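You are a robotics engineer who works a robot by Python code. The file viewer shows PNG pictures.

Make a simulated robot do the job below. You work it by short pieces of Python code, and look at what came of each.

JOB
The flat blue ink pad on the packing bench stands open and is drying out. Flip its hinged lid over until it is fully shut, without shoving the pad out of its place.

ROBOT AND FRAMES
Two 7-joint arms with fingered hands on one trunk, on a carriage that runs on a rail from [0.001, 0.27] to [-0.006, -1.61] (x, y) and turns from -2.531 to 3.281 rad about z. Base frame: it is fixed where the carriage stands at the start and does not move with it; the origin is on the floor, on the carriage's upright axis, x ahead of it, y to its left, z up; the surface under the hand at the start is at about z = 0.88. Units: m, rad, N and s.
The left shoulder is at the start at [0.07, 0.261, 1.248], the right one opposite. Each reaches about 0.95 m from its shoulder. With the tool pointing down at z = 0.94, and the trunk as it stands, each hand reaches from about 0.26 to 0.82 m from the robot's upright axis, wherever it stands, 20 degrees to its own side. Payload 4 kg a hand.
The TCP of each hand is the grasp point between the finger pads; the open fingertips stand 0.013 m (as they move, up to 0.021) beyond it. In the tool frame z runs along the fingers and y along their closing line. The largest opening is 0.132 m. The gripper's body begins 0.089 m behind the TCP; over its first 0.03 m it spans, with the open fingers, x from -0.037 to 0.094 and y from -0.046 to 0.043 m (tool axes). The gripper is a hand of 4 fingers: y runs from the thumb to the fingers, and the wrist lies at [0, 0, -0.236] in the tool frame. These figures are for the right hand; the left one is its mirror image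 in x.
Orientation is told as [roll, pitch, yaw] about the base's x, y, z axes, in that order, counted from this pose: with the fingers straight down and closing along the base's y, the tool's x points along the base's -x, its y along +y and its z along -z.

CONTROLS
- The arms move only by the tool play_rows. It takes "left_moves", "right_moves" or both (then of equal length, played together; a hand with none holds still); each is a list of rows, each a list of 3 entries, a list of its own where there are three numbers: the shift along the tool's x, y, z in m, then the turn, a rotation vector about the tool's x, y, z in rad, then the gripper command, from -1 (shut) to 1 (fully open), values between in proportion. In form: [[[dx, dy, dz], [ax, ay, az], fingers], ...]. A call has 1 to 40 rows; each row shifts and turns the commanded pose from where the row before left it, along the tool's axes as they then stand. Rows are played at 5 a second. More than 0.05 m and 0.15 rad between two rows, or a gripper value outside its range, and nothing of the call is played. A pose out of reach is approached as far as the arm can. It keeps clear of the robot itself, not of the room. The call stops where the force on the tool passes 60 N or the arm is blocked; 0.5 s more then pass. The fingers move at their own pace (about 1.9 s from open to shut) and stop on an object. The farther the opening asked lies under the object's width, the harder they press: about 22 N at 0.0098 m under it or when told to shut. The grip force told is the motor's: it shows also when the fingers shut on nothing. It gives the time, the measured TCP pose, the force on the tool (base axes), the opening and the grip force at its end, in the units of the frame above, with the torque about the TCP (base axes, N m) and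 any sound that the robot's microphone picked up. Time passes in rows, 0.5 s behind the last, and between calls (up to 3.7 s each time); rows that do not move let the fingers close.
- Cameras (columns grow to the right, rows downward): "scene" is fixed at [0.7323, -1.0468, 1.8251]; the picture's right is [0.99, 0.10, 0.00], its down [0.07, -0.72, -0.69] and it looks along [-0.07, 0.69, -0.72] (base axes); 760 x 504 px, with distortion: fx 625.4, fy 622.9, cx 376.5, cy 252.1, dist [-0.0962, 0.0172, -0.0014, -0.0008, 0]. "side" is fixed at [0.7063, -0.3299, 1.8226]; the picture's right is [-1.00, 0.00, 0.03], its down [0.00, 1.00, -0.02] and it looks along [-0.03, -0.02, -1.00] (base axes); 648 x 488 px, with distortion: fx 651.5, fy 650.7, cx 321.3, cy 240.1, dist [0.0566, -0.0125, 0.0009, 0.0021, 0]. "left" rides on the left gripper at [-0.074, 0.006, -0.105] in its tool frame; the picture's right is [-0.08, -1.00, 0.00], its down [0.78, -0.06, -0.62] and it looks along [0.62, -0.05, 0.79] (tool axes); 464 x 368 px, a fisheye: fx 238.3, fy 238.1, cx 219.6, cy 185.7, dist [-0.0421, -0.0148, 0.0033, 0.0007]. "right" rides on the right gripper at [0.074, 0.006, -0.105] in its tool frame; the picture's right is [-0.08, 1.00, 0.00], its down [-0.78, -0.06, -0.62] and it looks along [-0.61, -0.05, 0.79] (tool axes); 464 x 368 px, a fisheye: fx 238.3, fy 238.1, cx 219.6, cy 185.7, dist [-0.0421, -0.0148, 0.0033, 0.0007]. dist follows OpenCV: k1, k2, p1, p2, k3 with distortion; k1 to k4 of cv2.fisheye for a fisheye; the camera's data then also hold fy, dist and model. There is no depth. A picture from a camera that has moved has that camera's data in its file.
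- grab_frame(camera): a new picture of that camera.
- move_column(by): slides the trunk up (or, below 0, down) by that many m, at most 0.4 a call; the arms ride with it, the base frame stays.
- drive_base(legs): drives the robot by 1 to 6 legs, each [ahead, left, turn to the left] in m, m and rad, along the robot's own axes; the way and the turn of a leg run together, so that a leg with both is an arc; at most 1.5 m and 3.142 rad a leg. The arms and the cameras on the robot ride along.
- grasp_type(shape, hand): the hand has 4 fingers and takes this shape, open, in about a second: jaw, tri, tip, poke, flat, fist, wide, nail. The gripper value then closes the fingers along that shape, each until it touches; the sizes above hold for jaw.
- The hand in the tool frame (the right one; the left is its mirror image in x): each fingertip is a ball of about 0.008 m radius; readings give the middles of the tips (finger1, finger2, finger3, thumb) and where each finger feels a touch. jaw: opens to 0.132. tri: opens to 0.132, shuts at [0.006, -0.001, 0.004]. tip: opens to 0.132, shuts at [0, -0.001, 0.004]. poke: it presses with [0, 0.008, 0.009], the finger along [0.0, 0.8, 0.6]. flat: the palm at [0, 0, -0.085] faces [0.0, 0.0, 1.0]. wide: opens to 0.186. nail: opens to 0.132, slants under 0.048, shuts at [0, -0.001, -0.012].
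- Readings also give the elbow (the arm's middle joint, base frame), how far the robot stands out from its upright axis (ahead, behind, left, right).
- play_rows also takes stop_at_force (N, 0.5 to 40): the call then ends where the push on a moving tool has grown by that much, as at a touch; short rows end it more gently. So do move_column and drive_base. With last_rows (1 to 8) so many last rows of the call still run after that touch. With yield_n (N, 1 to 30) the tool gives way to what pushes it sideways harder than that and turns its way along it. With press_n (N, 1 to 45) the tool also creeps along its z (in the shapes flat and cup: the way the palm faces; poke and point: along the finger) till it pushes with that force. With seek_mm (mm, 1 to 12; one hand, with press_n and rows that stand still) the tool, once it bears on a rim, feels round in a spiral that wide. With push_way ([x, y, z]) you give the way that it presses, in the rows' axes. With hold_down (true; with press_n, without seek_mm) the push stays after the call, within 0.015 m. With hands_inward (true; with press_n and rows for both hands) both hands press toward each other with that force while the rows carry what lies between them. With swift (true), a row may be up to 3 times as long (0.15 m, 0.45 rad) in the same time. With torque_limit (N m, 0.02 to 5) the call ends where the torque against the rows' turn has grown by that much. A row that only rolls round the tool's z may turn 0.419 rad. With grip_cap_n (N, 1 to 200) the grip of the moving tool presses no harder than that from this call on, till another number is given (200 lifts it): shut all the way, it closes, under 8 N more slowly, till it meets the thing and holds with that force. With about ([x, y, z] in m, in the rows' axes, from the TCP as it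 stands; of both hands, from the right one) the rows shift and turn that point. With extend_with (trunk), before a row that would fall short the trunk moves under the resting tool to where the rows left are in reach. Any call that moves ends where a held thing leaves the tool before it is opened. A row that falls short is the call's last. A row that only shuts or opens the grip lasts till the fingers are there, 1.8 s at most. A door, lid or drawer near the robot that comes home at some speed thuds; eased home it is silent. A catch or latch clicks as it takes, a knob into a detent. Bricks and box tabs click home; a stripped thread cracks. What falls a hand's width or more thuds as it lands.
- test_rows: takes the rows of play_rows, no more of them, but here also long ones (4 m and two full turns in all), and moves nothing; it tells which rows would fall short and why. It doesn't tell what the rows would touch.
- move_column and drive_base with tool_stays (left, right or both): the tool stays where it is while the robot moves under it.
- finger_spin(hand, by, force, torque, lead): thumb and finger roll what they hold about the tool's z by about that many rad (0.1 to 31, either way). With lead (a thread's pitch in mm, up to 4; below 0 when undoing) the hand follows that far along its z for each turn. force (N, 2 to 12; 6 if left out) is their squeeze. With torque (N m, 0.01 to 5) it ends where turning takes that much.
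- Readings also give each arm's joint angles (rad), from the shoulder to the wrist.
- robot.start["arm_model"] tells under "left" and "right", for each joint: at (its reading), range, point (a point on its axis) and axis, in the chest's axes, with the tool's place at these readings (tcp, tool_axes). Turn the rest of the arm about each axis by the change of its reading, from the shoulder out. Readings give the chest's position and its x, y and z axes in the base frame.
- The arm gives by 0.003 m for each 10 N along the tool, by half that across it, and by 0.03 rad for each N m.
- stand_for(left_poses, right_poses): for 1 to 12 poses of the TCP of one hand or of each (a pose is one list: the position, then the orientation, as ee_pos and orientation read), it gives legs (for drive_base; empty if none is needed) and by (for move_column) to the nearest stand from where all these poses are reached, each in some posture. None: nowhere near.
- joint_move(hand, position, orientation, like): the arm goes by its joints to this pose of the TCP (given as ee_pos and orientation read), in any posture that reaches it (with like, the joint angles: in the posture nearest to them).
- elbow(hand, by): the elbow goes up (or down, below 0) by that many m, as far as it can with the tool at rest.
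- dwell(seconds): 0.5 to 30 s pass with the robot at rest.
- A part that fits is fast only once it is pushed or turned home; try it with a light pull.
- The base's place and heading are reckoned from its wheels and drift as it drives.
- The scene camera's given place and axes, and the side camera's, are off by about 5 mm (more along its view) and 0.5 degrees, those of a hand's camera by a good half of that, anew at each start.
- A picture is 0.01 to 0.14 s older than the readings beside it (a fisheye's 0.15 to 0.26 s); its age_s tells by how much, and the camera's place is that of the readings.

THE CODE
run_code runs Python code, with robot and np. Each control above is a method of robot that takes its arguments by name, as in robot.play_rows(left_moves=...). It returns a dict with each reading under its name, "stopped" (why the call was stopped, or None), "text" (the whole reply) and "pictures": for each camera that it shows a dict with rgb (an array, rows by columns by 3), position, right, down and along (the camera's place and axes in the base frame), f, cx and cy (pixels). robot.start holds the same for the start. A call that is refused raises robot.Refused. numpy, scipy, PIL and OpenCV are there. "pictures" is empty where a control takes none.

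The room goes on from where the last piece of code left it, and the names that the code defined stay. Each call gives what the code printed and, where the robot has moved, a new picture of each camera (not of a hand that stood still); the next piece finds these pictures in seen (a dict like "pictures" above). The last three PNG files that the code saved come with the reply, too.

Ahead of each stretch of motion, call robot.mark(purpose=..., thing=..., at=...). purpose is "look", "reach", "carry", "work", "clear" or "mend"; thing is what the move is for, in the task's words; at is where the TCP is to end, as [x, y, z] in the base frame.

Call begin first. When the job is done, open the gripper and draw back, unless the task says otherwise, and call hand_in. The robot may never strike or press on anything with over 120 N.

Request:
begin()

```text
The code runs in /workdir/runs/start0.
time_s: 0.0
left_ee_pos: [0.5774, -0.0109, 1.1486]
left_orientation: [0.0, -0.001, 0.0]
left_ft_force: [0.7, 0.2, 0.1]
left_ft_torque: [0.02, -0.01, -0.02]
left_opening: 0.1314
left_gripper_force: 0.0
left_shape: jaw
left_fingertips: [[-0.0226, 0.0734, 0.0049], [0.0007, 0.0737, 0.0049], [0.0226, 0.0748, 0.0049], [0.0004, -0.0763, 0.0031]]
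left_joint angles: [1.592, 0.098, -1.162, 1.14, -1.73, 1.951, -0.555]
left_elbow: [0.444, 0.2691, 1.2669]
right_ee_pos: [0.4327, -0.4538, 1.0865]
right_orientation: [0.001, 0.0, -0.001]
right_ft_force: [0.1, -0.3, -0.1]
right_ft_torque: [0.03, 0.01, 0.0]
right_opening: 0.1321
right_gripper_force: 0.1
right_shape: jaw
right_fingertips: [[0.0228, 0.0743, 0.0048], [-0.0003, 0.0742, 0.0052], [-0.0234, 0.0741, 0.0054], [0.0001, -0.0754, 0.0043]]
right_joint angles: [-0.279, 1.976, 0.18, 1.876, -1.229, 1.347, 1.932]
right_elbow: [0.1408, -0.6018, 1.3842]
trunk travel left (down, up): [-0.725, 0.215]
robot x, y, heading: [-0.0006, -0.0032, 0.0]
stands out: [0.685, 0.218, 0.48, 1.82]
chest position: [-0.0005, 0.0011, 1.2481]
chest axes: [[1.0, 0.0, 0.0], [0.0, 1.0, 0.0], [0.0, 0.0, 1.0]]
at 0 s; pictures: scene, right, left, side
```

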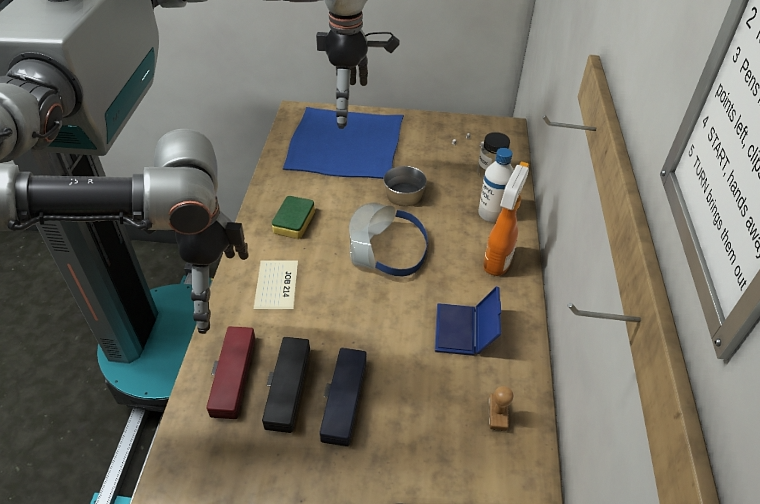

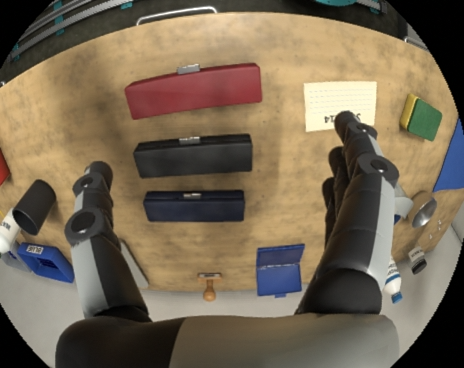

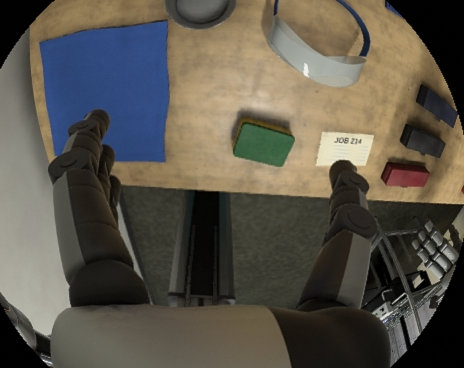

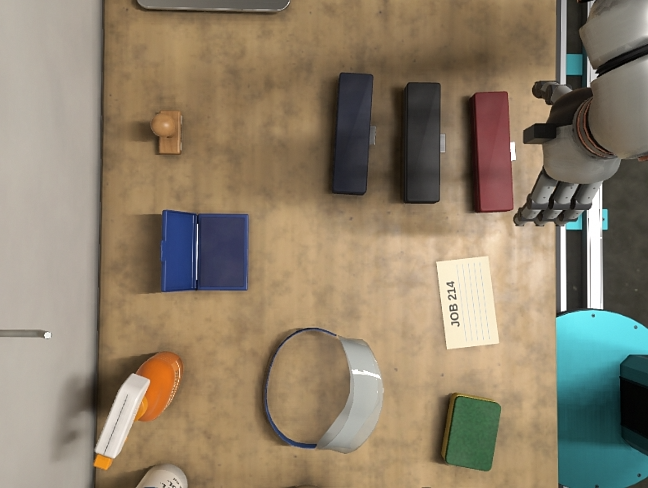

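```python
from PIL import Image
import cv2
S=robot.start
print(S.keys())
P=S['pictures']
for k,v in P.items():
    print(k,{a:b for a,b in v.items() if a!='rgb'})
print(S['arm_model'])
def crop(im,box,s,name):
    Image.fromarray(im).crop(box).resize(((box[2]-box[0])*s,(box[3]-box[1])*s),Image.BICUBIC).save(name)
crop(P['scene']['rgb'],(420,270,520,370),9,'a.png')
crop(P['side']['rgb'],(150,195,260,305),8,'b.png')
crop(P['right']['rgb'],(240,230,320,310),10,'c.png')
```

```text
dict_keys(['stopped', 'text', 'time_s', 'left_ee_pos', 'left_orientation', 'left_ft_force', 'left_ft_torque', 'left_opening', 'left_gripper_force', 'left_shape', 'left_fingertips', 'left_joint angles', 'left_elbow', 'right_ee_pos', 'right_orientation', 'right_ft_force', 'right_ft_torque', 'right_opening', 'right_gripper_force', 'right_shape', 'right_fingertips', 'right_joint angles', 'right_elbow', 'trunk travel left (down, up)', 'robot x, y, heading', 'stands out', 'chest position', 'chest axes', 'pictures', 'arm_model'])
scene {'position': array([ 0.7323, -1.0468,  1.8251]), 'right': array([0.9948, 0.1019, 0.    ]), 'down': array([ 0.0736, -0.7191, -0.691 ]), 'along': array([-0.0704,  0.6874, -0.7228]), 'f': 625.4, 'cx': 376.5, 'cy': 252.1, 'fy': 622.9, 'dist': array([-0.0962,  0.0172, -0.0014, -0.0008,  0.    ]), 'model': 'radial', 'age_s': 0.017}
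right {'position': array([ 0.3584, -0.448 ,  1.1897]), 'right': array([7.790e-02, 9.969e-01, 3.000e-04]), 'down': array([ 0.7854, -0.0616,  0.6159]), 'along': array([ 0.614 , -0.0477, -0.7878]), 'f': 238.3, 'cx': 219.6, 'cy': 185.7, 'fy': 238.1, 'dist': array([-0.0421, -0.0148,  0.0033,  0.0007]), 'model': 'fisheye', 'age_s': 0.188}
left {'position': array([ 0.6503, -0.005 ,  1.2539]), 'right': array([ 0.0784, -0.9969, -0.0013]), 'down': array([-0.7846, -0.0625,  0.6169]), 'along': array([-0.6151, -0.0474, -0.7871]), 'f': 238.3, 'cx': 219.6, 'cy': 185.7, 'fy': 238.1, 'dist': array([-0.0421, -0.0148,  0.0033,  0.0007]), 'model': 'fisheye', 'age_s': 0.183}
side {'position': array([ 0.7063, -0.3299,  1.8226]), 'right': array([-0.9994,  0.0038,  0.0343]), 'down': array([ 0.003 ,  0.9997, -0.0246]), 'along': array([-0.0344, -0.0245, -0.9991]), 'f': 651.5, 'cx': 321.3, 'cy': 240.1, 'fy': 650.7, 'dist': array([ 0.0566, -0.0125,  0.0009,  0.0021,  0.    ]), 'model': 'radial', 'age_s': 0.023}
{'left': {'at': [1.59122, 0.09861, -1.16309, 1.1404, -1.72997, 1.95041, -0.55536], 'range': [[-1.15192, 2.96706], [-0.40143, 2.56563], [-2.56563, 2.56563], [0.03491, 2.51327], [-2.86234, 2.86234], [-2.00713, 2.00713], [-3.00197, 3.00197]], 'point': [[0.07, 0.1879, 0.0], [0.07, 0.261, 0.0], [0.1812, 0.272, 0.0023], [0.4433, 0.269, 0.0201], [0.5223, 0.2003, 0.0546], [0.5773, -0.0111, 0.1379], [0.5773, -0.0111, 0.0829]], 'axis': [[0.0, -1.0, 0.0], [-0.0205, 0.0, 0.9998], [-0.9949, -0.0984, -0.0204], [0.0578, -0.3946, -0.917], [-0.4898, 0.7892, -0.3704], [0.8498, 0.5271, -0.0005], [0.0005, 0.0001, 1.0]], 'slides': [False, False, False, False, False, False, False], 'tcp': [0.5772, -0.0112, -0.0985], 'tool_axes': [[-1.0, 0.0001, 0.0005], [0.0001, 1.0, -0.0001], [-0.0005, -0.0001, -1.0]]}, 'right':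 {'at': [-0.27978, 1.97519, 0.17977, 1.87605, -1.22941, 1.3467, 1.93156], 'range': [[-1.15192, 2.96706], [-0.40143, 2.56563], [-2.56563, 2.56563], [0.03491, 2.51327], [-2.86234, 2.86234], [-2.00713, 2.00713], [-3.00197, 3.00197]], 'point': [[0.07, -0.188, 0.0], [0.07, -0.2611, 0.0], [0.0821, -0.3638, 0.0423], [0.1415, -0.6014, 0.1373], [0.2506, -0.5919, 0.1241], [0.4328, -0.4541, 0.0742], [0.4328, -0.4541, 0.0192]], 'axis': [[0.0, -1.0, 0.0], [-0.9611, 0.0, 0.2761], [0.1086, -0.9193, 0.3782], [0.0779, 0.3871, 0.9187], [0.9126, 0.3434, -0.2221], [-0.3522, 0.9359, -0.0001], [0.0002, 0.0, -1.0]], 'slides': [False, False, False, False, False, False, False], 'tcp': [0.4329, -0.4542, -0.1622], 'tool_axes': [[-1.0, 0.0009, -0.0002], [0.0009, 1.0, 0.0], [0.0002, 0.0, -1.0]]}}
at 0 s; pictures: a.png, b.png, c.png
```

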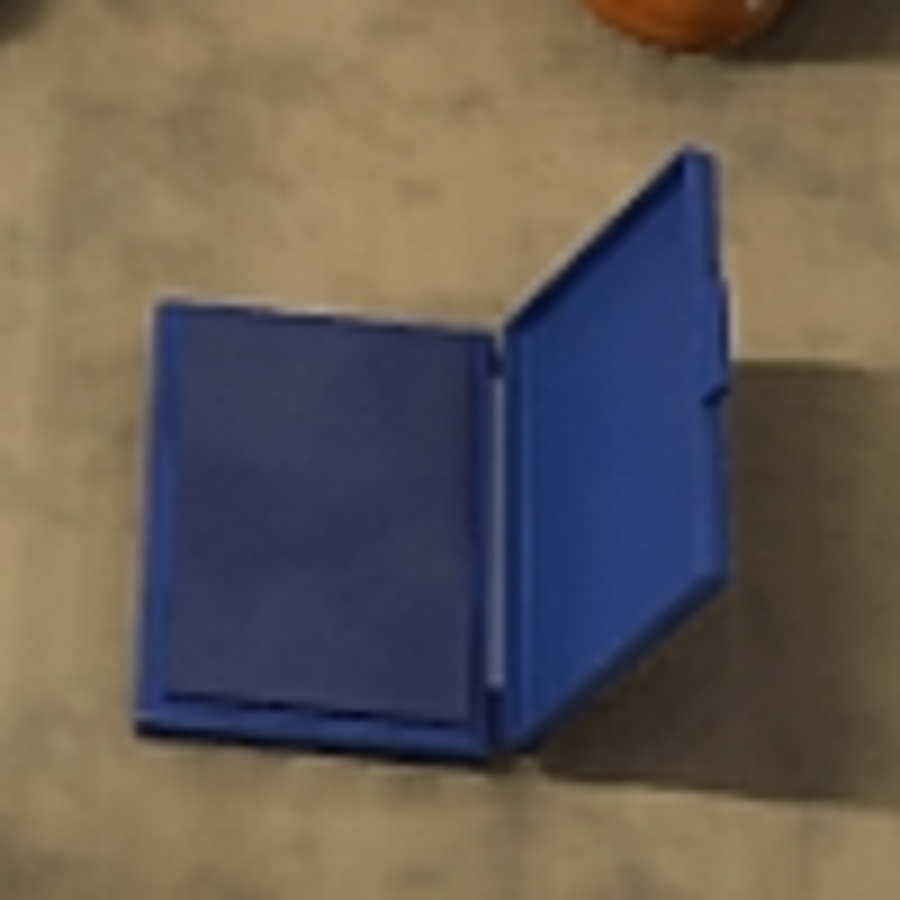

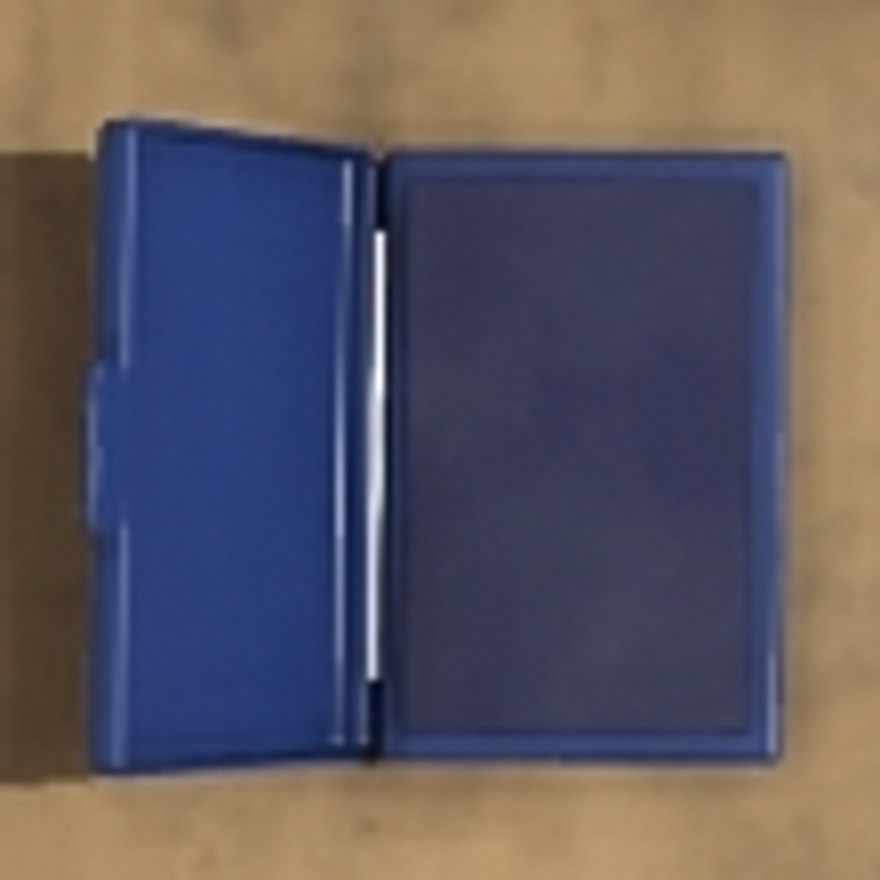

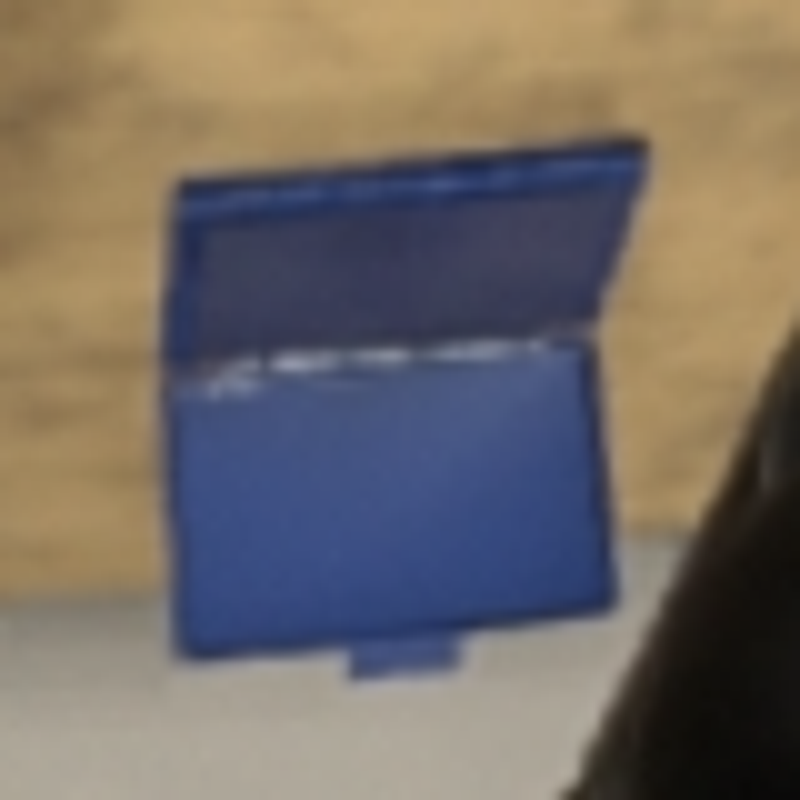

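```python
def ray(c,u,v):
    K=np.array([[c['f'],0,c['cx']],[0,c['fy'],c['cy']],[0,0,1.]])
    pt=np.array([[[u,v]]],float)
    if c['model']=='fisheye': n=cv2.fisheye.undistortPoints(pt,K,np.array(c['dist'],float))[0,0]
    else: n=cv2.undistortPoints(pt,K,np.array(c['dist'],float))[0,0]
    d=n[0]*c['right']+n[1]*c['down']+c['along']
    return np.array(c['position']),d/np.linalg.norm(d)
def proj(c,p):
    p=np.atleast_2d(p)-c['position']
    q=np.stack([p@c['right'],p@c['down'],p@c['along']],1)
    K=np.array([[c['f'],0,c['cx']],[0,c['fy'],c['cy']],[0,0,1.]])
    if c['model']=='fisheye': return cv2.fisheye.projectPoints(q[:,None,:],np.zeros(3),np.zeros(3),K,np.array(c['dist'],float))[0][:,0]
    return cv2.projectPoints(q,np.zeros(3),np.zeros(3),K,np.array(c['dist'],float))[0][:,0]
def tri(*rs):
    A=np.zeros((3,3));b=np.zeros(3)
    for o,d in rs:
        M=np.eye(3)-np.outer(d,d);A+=M;b+=M@o
    p=np.linalg.solve(A,b)
    return p,[round(float(np.linalg.norm(np.cross(p-o,d))),4) for o,d in rs]
def onz(r,z):
    o,d=r;return o+d*(z-o[2])/d[2]
sc=lambda x,y:ray(P['scene'],420+x/9-.5,270+y/9-.5)
sd=lambda x,y:ray(P['side'],150+x/8-.5,195+y/8-.5)
rt=lambda x,y:ray(P['right'],240+x/10-.5,230+y/10-.5)
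np.set_printoptions(precision=4,suppress=True)
pts={'front -y top':(sc(137,718),sd(787,153),rt(172,208)),
'front +y top':(sc(158,302),sd(781,760),rt(646,165)),
'hinge -y':(sc(497,745),sd(382,155),rt(165,380)),
'hinge +y':(sc(498,335),sd(372,760),rt(598,332)),
'lid -y':(sc(712,575),sd(115,122),rt(178,658)),
'lid +y':(sc(695,150),sd(105,770),rt(618,607)),
'tab -y':(sc(728,392),sd(88,365),rt(350,680)),
'tab +y':(sc(724,283),sd(85,528),rt(462,668)),
}
for k,v in pts.items():
    print(k,tri(*v[:2]),tri(*v))
print('hook tip',tri(ray(P['scene'],571,306),ray(P['side'],48,334)))
print('hook root', tri(ray(P['scene'],640,320),ray(P['side'],0,333)))
print('stamp',tri(ray(P['scene'],503,395),ray(P['side'],163,124)))
print('spray nozzle',tri(ray(P['scene'],524,165),ray(P['side'],102,463)))
print('spray rear',tri(ray(P['scene'],508,200),ray(P['side'],138,378)))
print('card',tri(ray(P['scene'],298,261),ray(P['side'],447,349)),tri(ray(P['scene'],254,308),ray(P['side'],488,256)))
print('wall', onz(ray(P['side'],102,250),0.88), onz(ray(P['scene'],547,330),0.88))
```

```text
front -y top (array([ 0.7747, -0.391 ,  0.8929]), [0.0041, 0.0041]) (array([ 0.7744, -0.3944,  0.891 ]), [0.0052, 0.0058, 0.0069])
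front +y top (array([ 0.7753, -0.2831,  0.8932]), [0.0046, 0.0046]) (array([ 0.7757, -0.2867,  0.8911]), [0.0062, 0.0059, 0.0076])
hinge -y (array([ 0.8463, -0.3906,  0.8932]), [0.0039, 0.0039]) (array([ 0.8462, -0.3935,  0.8906]), [0.005, 0.0053, 0.0063])
hinge +y (array([ 0.8476, -0.2835,  0.8917]), [0.0044, 0.0044]) (array([ 0.848 , -0.2858,  0.8885]), [0.0056, 0.0053, 0.0059])
lid -y (array([ 0.88  , -0.392 ,  0.9569]), [0.0039, 0.0039]) (array([ 0.8803, -0.3941,  0.9513]), [0.0058, 0.0051, 0.0066])
lid +y (array([ 0.8802, -0.2856,  0.9587]), [0.0046, 0.0046]) (array([ 0.8812, -0.2863,  0.9515]), [0.0067, 0.0053, 0.0062])
tab -y (array([ 0.8832, -0.3518,  0.9631]), [0.0037, 0.0037]) (array([ 0.8836, -0.354 ,  0.9596]), [0.0051, 0.0047, 0.0058])
tab +y (array([ 0.8832, -0.3252,  0.9644]), [0.0038, 0.0038]) (array([ 0.8837, -0.3269,  0.9601]), [0.0053, 0.0046, 0.0056])
hook tip (array([ 1.0589, -0.2192,  0.8438]), [0.0141, 0.0141])
hook root (array([ 1.1831, -0.214 ,  0.7951]), [0.0179, 0.0179])
stamp (array([ 0.8844, -0.5075,  0.9463]), [0.0028, 0.0028])
spray nozzle (array([ 0.9144, -0.1101,  1.1052]), [0.0029, 0.0029])
spray rear (array([ 0.8819, -0.1966,  1.091 ]), [0.0019, 0.0019])
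card (array([ 0.4886, -0.1959,  0.8857]), [0.0054, 0.0054]) (array([ 0.4287, -0.3295,  0.8892]), [0.0054, 0.0054])
wall [ 0.9866 -0.3399  0.88  ] [ 0.9805 -0.3182  0.88  ]
at 0 s; pictures: none, as the robot has not moved
```

```python
print('hook tip',tri(ray(P['scene'],547,120),ray(P['side'],48,334)))
print('hook', tri(ray(P['scene'],580,126),ray(P['side'],0,333)))
t=tri(ray(P['scene'],547,120),ray(P['side'],48,334))[0]
print(onz(ray(P['scene'],572,307),t[2]),onz(ray(P['scene'],640,320),t[2]-0.005),onz(ray(P['scene'],595,128),t[2]-0.005))
crop(P['scene']['rgb'],(380,0,760,504),2,'a.png')
crop(P['scene']['rgb'],(130,110,290,350),4,'b.png')
crop(P['side']['rgb'],(490,0,648,250),4,'c.png')
print(S['text'])
```

```text
hook tip (array([ 0.8992, -0.2712,  1.3122]), [0.0011, 0.0011])
hook (array([ 0.9438, -0.2713,  1.3037]), [0.006, 0.006])
[ 0.8962 -0.6182  1.3122] [ 0.9689 -0.6252  1.3072] [ 0.9703 -0.275   1.3072]
time_s: 0.0
left_ee_pos: [0.5774, -0.0109, 1.1486]
left_orientation: [0.0, -0.001, 0.0]
left_ft_force: [0.7, 0.2, 0.1]
left_ft_torque: [0.02, -0.01, -0.02]
left_opening: 0.1314
left_gripper_force: 0.0
left_shape: jaw
left_fingertips: [[-0.0226, 0.0734, 0.0049], [0.0007, 0.0737, 0.0049], [0.0226, 0.0748, 0.0049], [0.0004, -0.0763, 0.0031]]
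left_joint angles: [1.592, 0.098, -1.162, 1.14, -1.73, 1.951, -0.555]
left_elbow: [0.444, 0.2691, 1.2669]
right_ee_pos: [0.4327, -0.4538, 1.0865]
right_orientation: [0.001, 0.0, -0.001]
right_ft_force: [0.1, -0.3, -0.1]
right_ft_torque: [0.03, 0.01, 0.0]
right_opening: 0.1321
right_gripper_force: 0.1
right_shape: jaw
right_fingertips: [[0.0228, 0.0743, 0.0048], [-0.0003, 0.0742, 0.0052], [-0.0234, 0.0741, 0.0054], [0.0001, -0.0754, 0.0043]]
right_joint angles: [-0.279, 1.976, 0.18, 1.876, -1.229, 1.347, 1.932]
right_elbow: [0.1408, -0.6018, 1.3842]
trunk travel left (down, up): [-0.725, 0.215]
robot x, y, heading: [-0.0006, -0.0032, 0.0]
stands out: [0.685, 0.218, 0.48, 1.82]
chest position: [-0.0005, 0.0011, 1.2481]
chest axes: [[1.0, 0.0, 0.0], [0.0, 1.0, 0.0], [0.0, 0.0, 1.0]]
at 0 s; pictures: a.png, b.png, c.png
```

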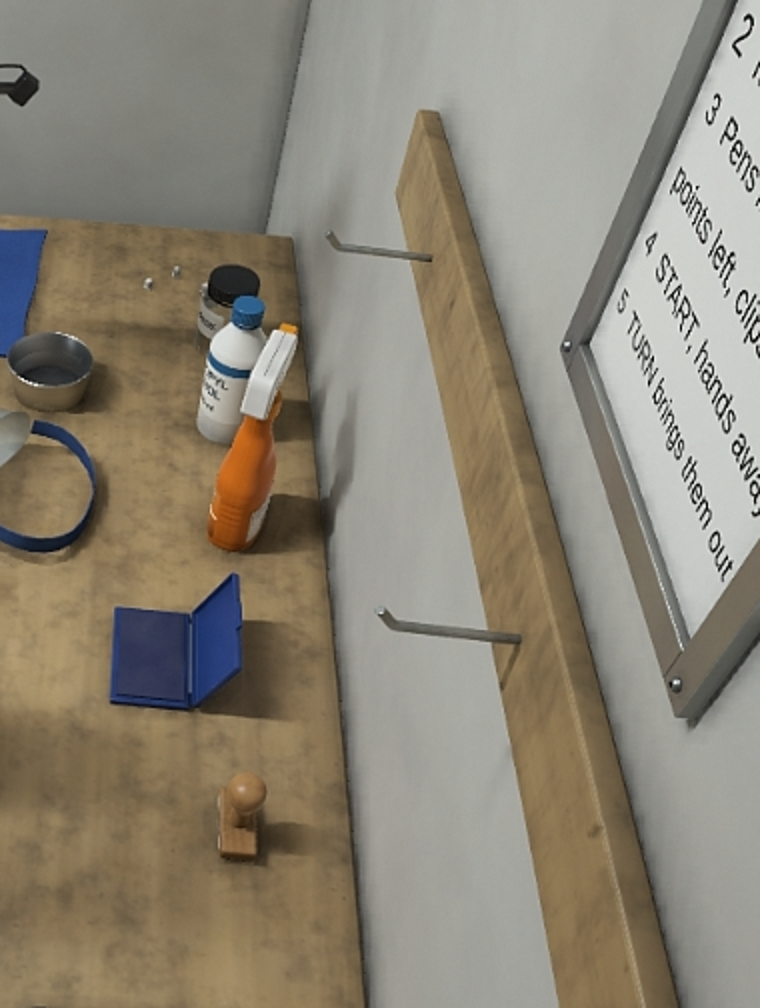

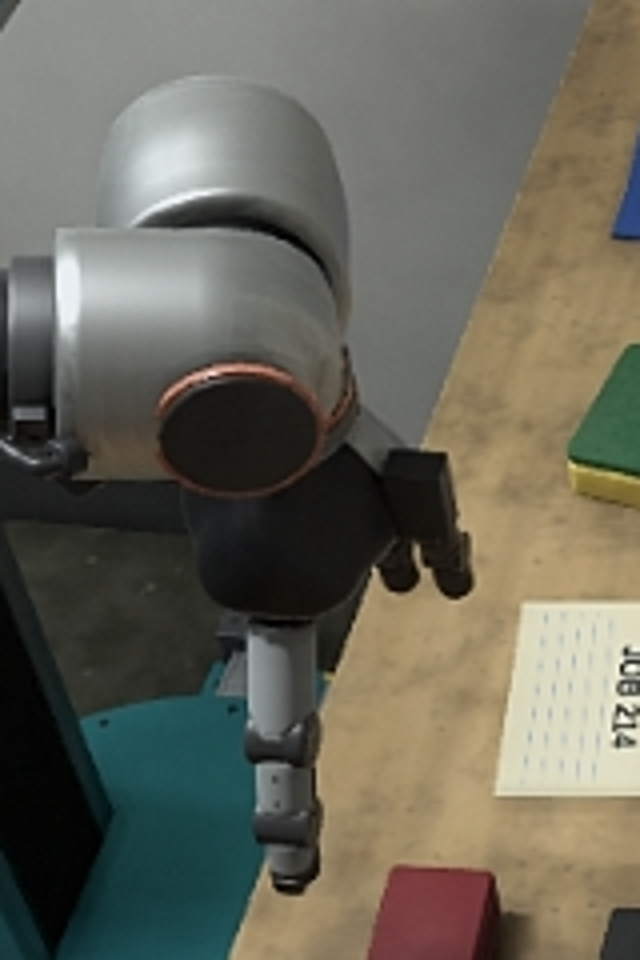

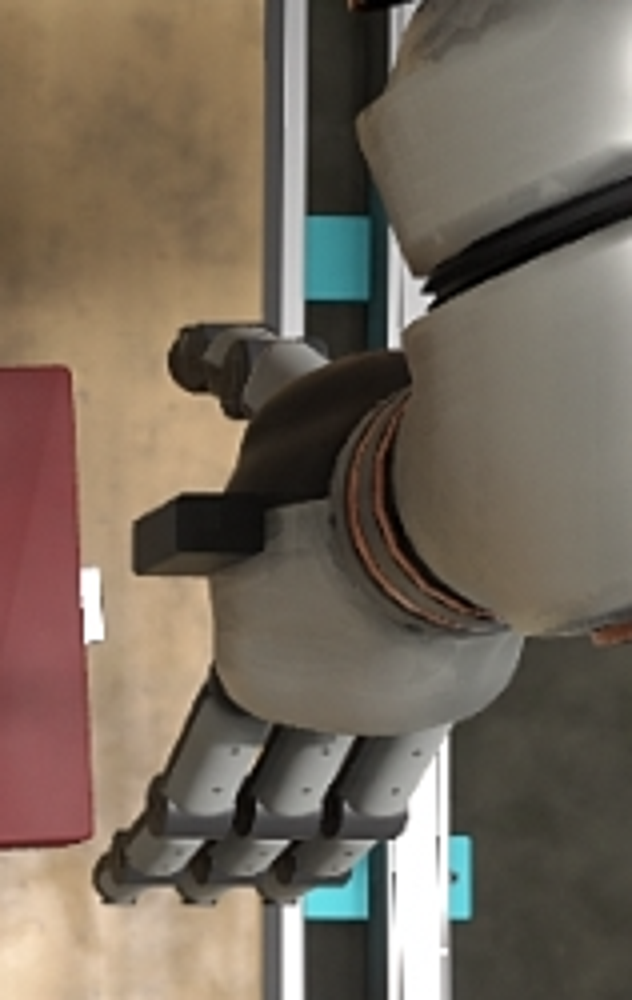

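```python
from scipy.spatial.transform import Rotation as Rot
def onx(r,x):
    o,d=r;return o+d*(x-o[0])/d[0]
print('corner',onx(ray(P['scene'],531,60),0.985),onx(ray(P['scene'],534,10),0.985), 'floor line',onz(ray(P['scene'],165,243),0))
print('bench end',onz(ray(P['scene'],282,102),0.88),onz(ray(P['scene'],526,119),0.88))
for n,uv in dict(case=[(332,193),(366,195)],visor=[(310,327),(350,338),(263,390)],spray=[(165,352)]).items():
    print(n,[onz(ray(P['side'],*a),0.9) for a in uv])
R0=np.diag([-1.,1,-1])
def Rof(o): return Rot.from_euler('xyz',o).as_matrix()@R0
c=P['right'];tp=np.array(S['right_ee_pos'])
for uv in [(98,170),(92,183),(83,224),(112,300),(113,175),(113,215),(125,265),(147,305)]:
    p=onx(ray(c,*uv),tp[0]);print(uv,Rof(S['right_orientation']).T@(p-tp))
print(proj(c,tp+Rof(S['right_orientation'])@np.array(S['right_fingertips'][3])))
print('wrist px',proj(P['scene'],tp+[0,0,.236]))
crop(c['rgb'],(40,140,180,340),5,'a.png')
poses=[[0.835,-0.34,0.995,0,0,np.pi/2],[0.835,-0.34,0.95,0,0,np.pi/2],[0.785,-0.34,0.957,0,0,np.pi/2],[0.71,-0.34,0.91,0,0,np.pi/2]]
print(robot.stand_for(right_poses=poses))
```

```text
corner [0.985  0.4714 1.0048] [0.985  0.5683 1.0989] floor line [-0.3211  0.6512  0.    ]
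bench end [0.3246 0.3938 0.88  ] [0.9859 0.3813 0.88  ]
case [array([ 0.6591, -0.4195,  0.9   ]), array([ 0.6107, -0.4166,  0.9   ])]
visor [array([ 0.691 , -0.2298,  0.9   ]), array([ 0.6346, -0.214 ,  0.9   ]), array([ 0.7571, -0.1426,  0.9   ])]
spray [array([ 0.8934, -0.197 ,  0.9   ])]
(98, 170) [-0.0001 -0.0828  0.0177]
(92, 183) [-0.0001 -0.0807  0.0029]
(83, 224) [-0.0001 -0.07   -0.0328]
(112, 300) [-0.     -0.0396 -0.0722]
(113, 175) [-0.0001 -0.0672  0.0097]
(113, 215) [-0.0001 -0.0533 -0.0264]
(125, 265) [-0.     -0.0379 -0.0556]
(147, 305) [-0.     -0.0251 -0.0725]
[[ 99.3051 180.8467]]
wrist px [[190.5401 173.1618]]
{'stopped': None, 'text': 'legs: [[-0.0009, -0.2287, 0.0], [0.0, 0.0, 1.047]]\nby: 0.0', 'legs': [[-0.0009, -0.2287, 0.0], [0.0, 0.0, 1.047]], 'by': 0.0, 'pictures': {}}
at 0 s; pictures: scene, side, a.png
```

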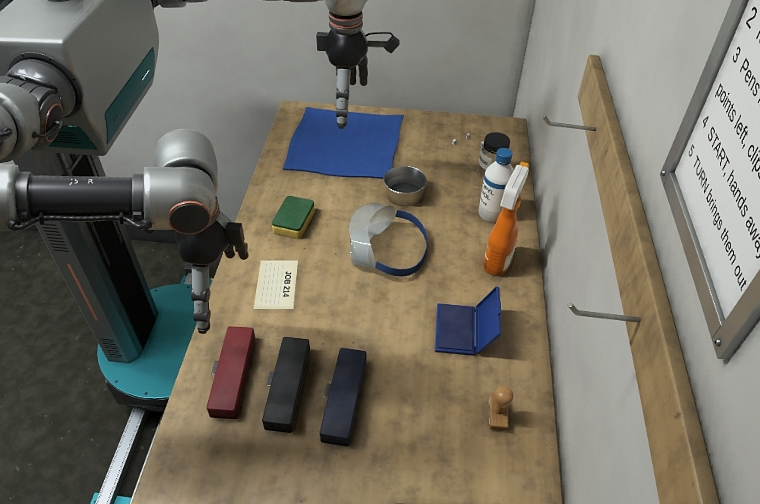

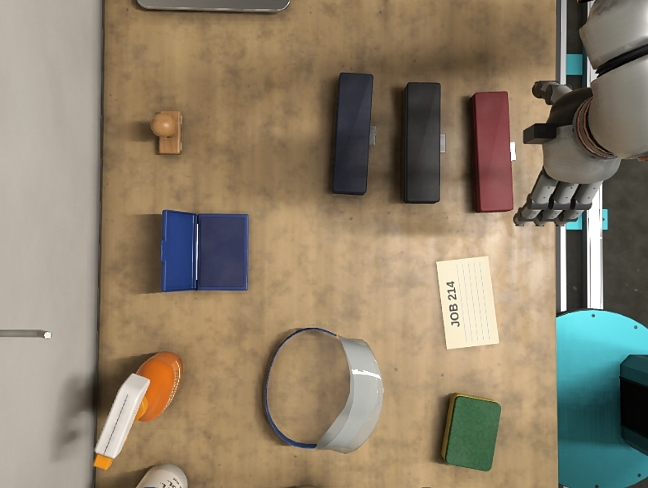

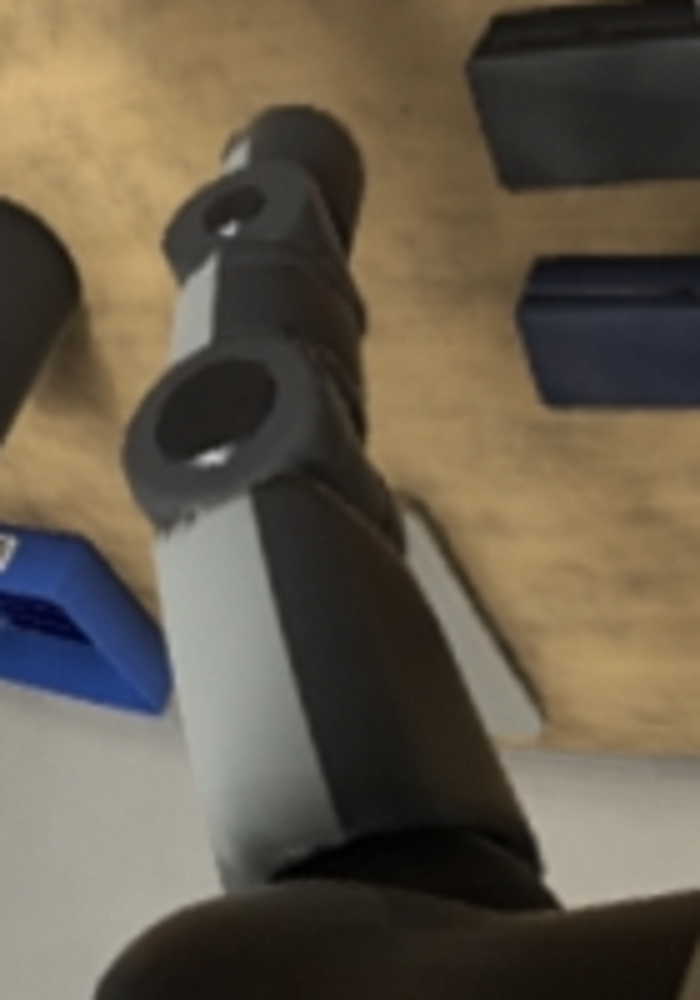

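```python
from scipy.optimize import least_squares
M=S['arm_model']['right']
q0=np.array(M['at']);rng=np.array(M['range'])
def fk(q):
    R=np.eye(3);t=np.zeros(3);pts=[]
    for i in range(7):
        p=np.array(M['point'][i]);a=np.array(M['axis'][i]);a=a/np.linalg.norm(a)
        pts.append(R@p+t)
        Ri=Rot.from_rotvec(a*(q[i]-q0[i])).as_matrix()
        t=t+R@(p-Ri@p);R=R@Ri
    return R@np.array(M['tcp'])+t,R@np.array(M['tool_axes']).T,pts
def ik(p,R,qs):
    def f(q):
        a,b,_=fk(q)
        return np.r_[(a-p)*10,Rot.from_matrix(b@R.T).as_rotvec()*3,(q-qs)*0.02]
    r=least_squares(f,qs,bounds=(rng[:,0]+.03,rng[:,1]-.03))
    return r.x,np.linalg.norm(r.fun[:6])
for phi,yb in [(0.55,-0.2),(0.7,-0.23),(0.8,-0.25)]:
    Rb=Rot.from_euler('z',phi).as_matrix();c0=np.array([0,yb,1.248])
    print(phi,yb,'hand',Rb@fk(q0)[0]+c0)
    q=q0.copy()
    for p in poses:
        q,e=ik(Rb.T@(np.array(p[:3])-c0),Rb.T@Rof(p[3:]),q)
        print(' ',q,round(e,4),'elbow',Rb@fk(q)[2][3]+c0)
```

```text
0.55 -0.2 hand [ 0.6065 -0.3609  1.0858]
  [-1.1219  2.3407  0.3854  0.9184 -0.7484  1.1733  0.3003] 0.0012 elbow [ 0.5481 -0.4744  1.3381]
  [-1.1219  2.5065 -0.0386  0.9897 -0.2739  0.9652  0.108 ] 0.002 elbow [ 0.5535 -0.4273  1.3497]
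  [-0.9547  2.4946 -0.1013  1.2673 -0.3639  0.8358  0.1959] 0.0001 elbow [ 0.5357 -0.4443  1.3932]
  [-0.9014  2.4921 -0.1643  1.5663 -0.4523  0.5867  0.3073] 0.0001 elbow [ 0.5287 -0.4513  1.406 ]
0.7 -0.23 hand [ 0.6237 -0.2985  1.0858]
  [-0.9982  2.1021  0.43    1.0468 -0.9777  1.2073  0.431 ] 0.0007 elbow [ 0.5648 -0.507   1.3324]
  [-1.1061  2.107   0.4445  1.0331 -0.9486  1.1223  0.417 ] 0.0 elbow [ 0.5714 -0.4999  1.3132]
  [-0.9255  2.021   0.3757  1.2818 -1.0995  1.1071  0.5839] 0.0002 elbow [ 0.5534 -0.5373  1.3284]
  [-0.8499  1.9312  0.2894  1.5602 -1.2831  0.9991  0.808 ] 0.0002 elbow [ 0.5397 -0.5684  1.3177]
0.8 -0.25 hand [ 0.6274 -0.2559  1.0858]
  [-0.8395  1.9711  0.3316  1.1182 -1.0671  1.2248  0.4882] 0.0007 elbow [ 0.5733 -0.5213  1.3292]
  [-0.9635  1.9767  0.3488  1.106  -1.0276  1.1278  0.4717] 0.0 elbow [ 0.5801 -0.5127  1.3134]
  [-0.7428  1.8764  0.2696  1.34   -1.2114  1.1574  0.6463] 0.0002 elbow [ 0.5612 -0.5533  1.316 ]
  [-0.6124  1.7325  0.1785  1.6097 -1.443   1.1296  0.8741] 0.0003 elbow [ 0.543  -0.5922  1.2838]
at 0 s; pictures: none, as the robot has not moved
```

```python
print('cup',onz(ray(P['right'],42,188),0.98),onz(ray(P['right'],25,225),0.88))
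robot.mark(purpose="reach",thing="lid of the ink pad",at=[0.627,-0.276,1.086])
r=robot.drive_base(legs=[[-0.001,-0.267,0],[0,0,0.8]])
print(r['text'])
```

```text
cup [ 0.5058 -0.7196  0.98  ] [ 0.6982 -1.0302  0.88  ]
time_s: 3.9
left_ee_pos: [0.4019, 0.146, 1.1496]
left_orientation: [-0.003, 0.0, 0.815]
left_ft_force: [-0.5, -0.5, -0.3]
left_ft_torque: [0.0, 0.01, 0.0]
left_opening: 0.1314
left_gripper_force: 0.0
left_shape: jaw
left_fingertips: [[-0.0226, 0.0734, 0.0049], [0.0007, 0.0737, 0.0049], [0.0226, 0.0748, 0.0049], [0.0004, -0.0763, 0.0031]]
left_joint angles: [1.59, 0.099, -1.162, 1.141, -1.73, 1.95, -0.555]
left_elbow: [0.1075, 0.2388, 1.2661]
right_ee_pos: [0.6263, -0.2631, 1.087]
right_orientation: [-0.001, 0.003, 0.815]
right_ft_force: [0.1, 1.0, 0.6]
right_ft_torque: [-0.04, 0.03, 0.02]
right_opening: 0.1321
right_gripper_force: 0.0
right_shape: jaw
right_fingertips: [[0.0228, 0.0743, 0.0048], [-0.0003, 0.0742, 0.0052], [-0.0234, 0.0741, 0.0054], [0.0001, -0.0754, 0.0043]]
right_joint angles: [-0.281, 1.977, 0.18, 1.876, -1.229, 1.347, 1.932]
right_elbow: [0.5341, -0.5775, 1.3854]
trunk travel left (down, up): [-0.725, 0.215]
robot x, y, heading: [-0.0021, -0.2678, 0.814]
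stands out: [0.686, 1.218, 0.6, 1.148]
chest position: [-0.0014, -0.2676, 1.2475]
chest axes: [[0.6853, 0.7282, -0.0003], [-0.7282, 0.6853, -0.0008], [-0.0004, 0.0008, 1.0]]
at 4 s; pictures: scene, right, left, side
```

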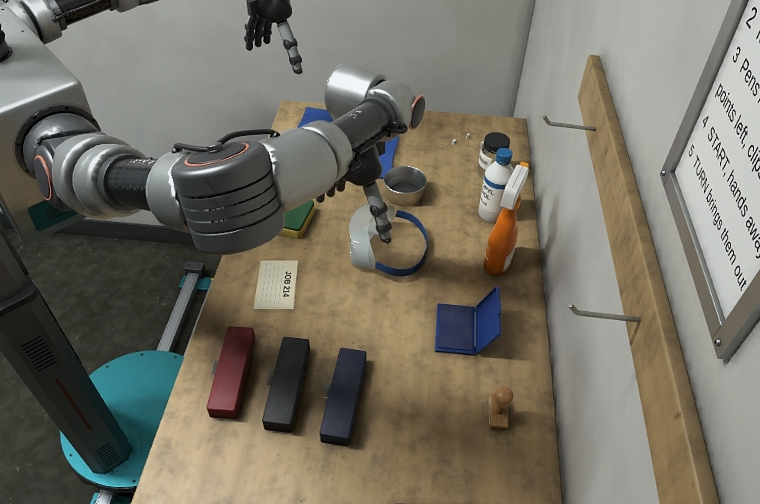

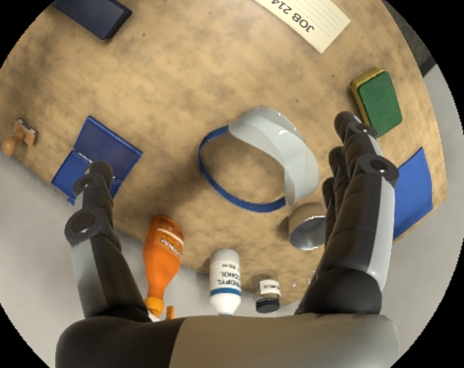

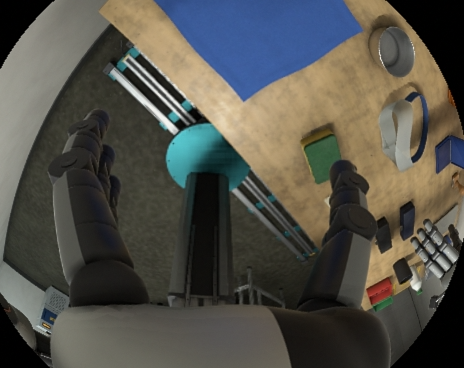

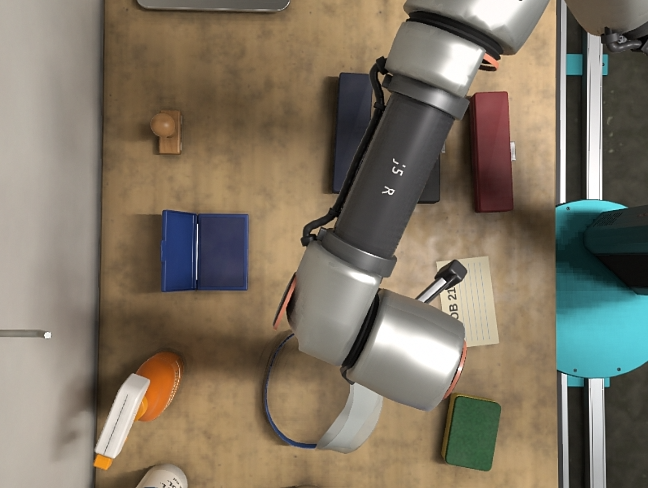

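```python
def pose(r): return np.array(r['right_ee_pos']),Rof(r['right_orientation'])
def rows_from(p,R,path,g=1.0):
    out=[]
    for p1,R1 in path:
        out.append([(R.T@(p1-p)).tolist(),Rot.from_matrix(R.T@R1).as_rotvec().tolist(),g]);p,R=p1,R1
    return out
def line(p0,Ra,p1,Rb,n):
    w=Rot.from_matrix(Rb@Ra.T).as_rotvec();o=[]
    for i in range(1,n+1):
        s=i/n;s=s*s*(3-2*s)
        o.append((p0+(p1-p0)*s,Rot.from_rotvec(w*s).as_matrix()@Ra))
    return o
Rg=Rof([0,0,np.pi/2])
p,R=pose(r)
goal=np.array([0.832,-0.338,1.005])
rows=rows_from(p,R,line(p,R,goal,Rg,12))
t=robot.test_rows(right_moves=rows);print(t['text'])
```

```text
every row is in reach
right fingertips at the last pose, as now bent (base frame): [[0.758, -0.362, 0.999], [0.758, -0.339, 0.999], [0.758, -0.316, 0.999], [0.907, -0.339, 1.0]]
at 4 s; pictures: scene, side
```

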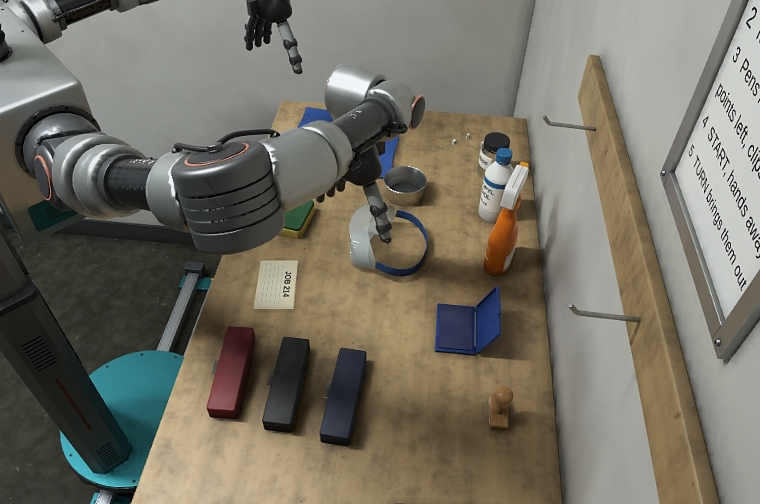

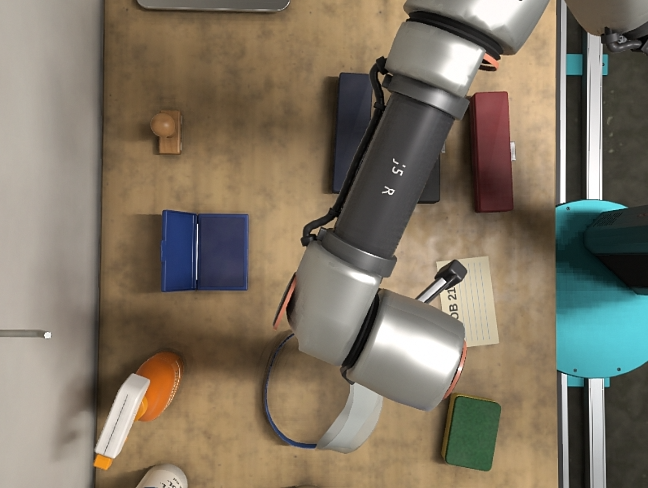

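```python
P1=dict(seen)
robot.mark(purpose="reach",thing="lid of the ink pad",at=goal.tolist())
r=robot.play_rows(right_moves=rows)
print(r['text'])
P2=r['pictures']
Image.fromarray(P2['right']['rgb']).resize((464*3,368*3),Image.BICUBIC).save('a.png')
crop(P2['scene']['rgb'],(400,220,540,370),7,'b.png')
```

```text
time_s: 6.5
left_ee_pos: [0.4033, 0.1455, 1.1502]
left_orientation: [-0.001, 0.0, 0.815]
left_ft_force: [-0.3, -0.1, -0.4]
left_ft_torque: [0.0, -0.04, 0.0]
left_opening: 0.1314
left_gripper_force: 0.0
left_shape: jaw
left_fingertips: [[-0.0226, 0.0734, 0.0049], [0.0007, 0.0737, 0.0049], [0.0226, 0.0748, 0.0049], [0.0004, -0.0763, 0.0031]]
left_joint angles: [1.592, 0.098, -1.162, 1.141, -1.73, 1.951, -0.555]
left_elbow: [0.1067, 0.2379, 1.2719]
right_ee_pos: [0.8333, -0.3391, 1.0025]
right_orientation: [0.004, -0.004, 1.565]
right_ft_force: [0.1, -1.0, 0.4]
right_ft_torque: [-0.03, -0.01, 0.02]
right_opening: 0.1321
right_gripper_force: 0.0
right_shape: jaw
right_fingertips: [[0.0228, 0.0743, 0.0048], [-0.0003, 0.0742, 0.0052], [-0.0234, 0.0741, 0.0054], [0.0001, -0.0754, 0.0043]]
right_joint angles: [-0.817, 1.983, 0.318, 1.129, -1.056, 1.234, 0.518]
right_elbow: [0.5784, -0.5291, 1.3356]
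right joints allow a turn about the tool's z of: [3.142, -3.491]
trunk travel left (down, up): [-0.725, 0.215]
robot x, y, heading: [-0.0021, -0.2678, 0.814]
stands out: [0.685, 1.217, 0.6, 1.149]
chest position: [0.0006, -0.2673, 1.248]
chest axes: [[0.6855, 0.7281, -0.0001], [-0.7281, 0.6855, 0.0], [0.0001, 0.0, 1.0]]
Traceback (most recent call last):
  File "code8", line 7, in <module>
    Image.fromarray(P2['right']['rgb']).resize((464*3,368*3),Image.BICUBIC).save('a.png')
                    ~~^^^^^^^^^
KeyError: 'right'
at 7 s; pictures: scene, right, side
```

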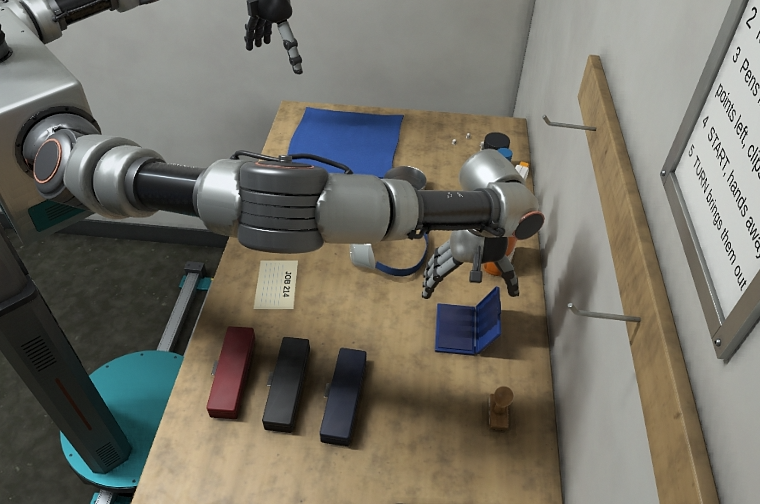

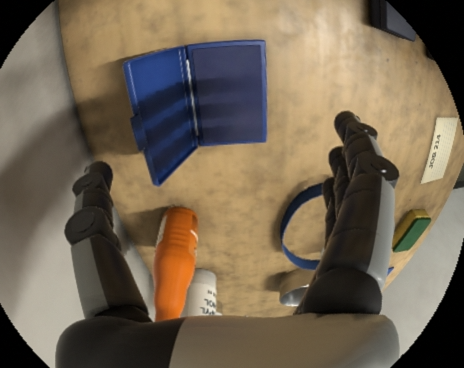

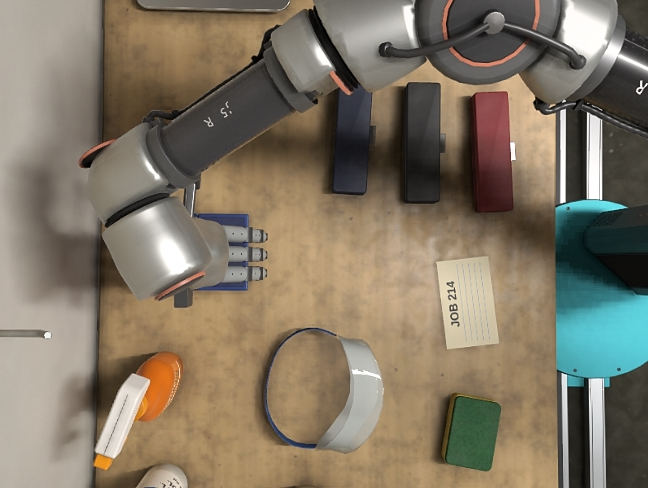

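```python
P2=dict(seen)
c=P2['right'];print({a:b for a,b in c.items() if a!='rgb'})
crop(c['rgb'],(70,20,290,210),5,'a.png')
crop(P2['scene']['rgb'],(400,220,540,370),7,'b.png')
for k,v in pts.items():
    print(k,(proj(c,tri(*v[:2])[0])[0]+.5-[70,20])*5)
p,R=pose(r)
for f in r['right_fingertips']:
    w=p+R@np.array(f);print(w,(proj(P2['scene'],w)[0]+.5-[400,220])*7,proj(P2['side'],w))
```

```text
{'position': array([ 0.8261, -0.412 ,  1.1064]), 'right': array([-0.9967,  0.0808,  0.0051]), 'down': array([0.0666, 0.7831, 0.6183]), 'along': array([ 0.046 ,  0.6167, -0.7859]), 'f': 238.3, 'cx': 219.6, 'cy': 185.7, 'fy': 238.1, 'dist': array([-0.0421, -0.0148,  0.0033,  0.0007]), 'model': 'fisheye', 'age_s': 0.174}
front -y top [1044.3275  157.5784]
front +y top [1034.0243  669.1269]
hinge -y [637.9951 176.8493]
hinge +y [692.653  685.1663]
lid -y [339.6419 263.1956]
lid +y [486.3372 898.1564]
tab -y [363.1443 554.946 ]
tab +y [403.7633 721.3275]
[ 0.7589 -0.3615  0.9979] [233.1388 557.341 ] [[257.2371 231.3308]]
[ 0.7591 -0.3384  0.9976] [237.816  486.6954] [[257.0903 249.6038]]
[ 0.7593 -0.3153  0.9975] [242.3937 417.5534] [[256.929  267.8961]]
[ 0.9087 -0.3396  0.9979] [843.8116 535.3675] [[136.9861 249.077 ]]
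at 7 s; pictures: a.png, b.png
```

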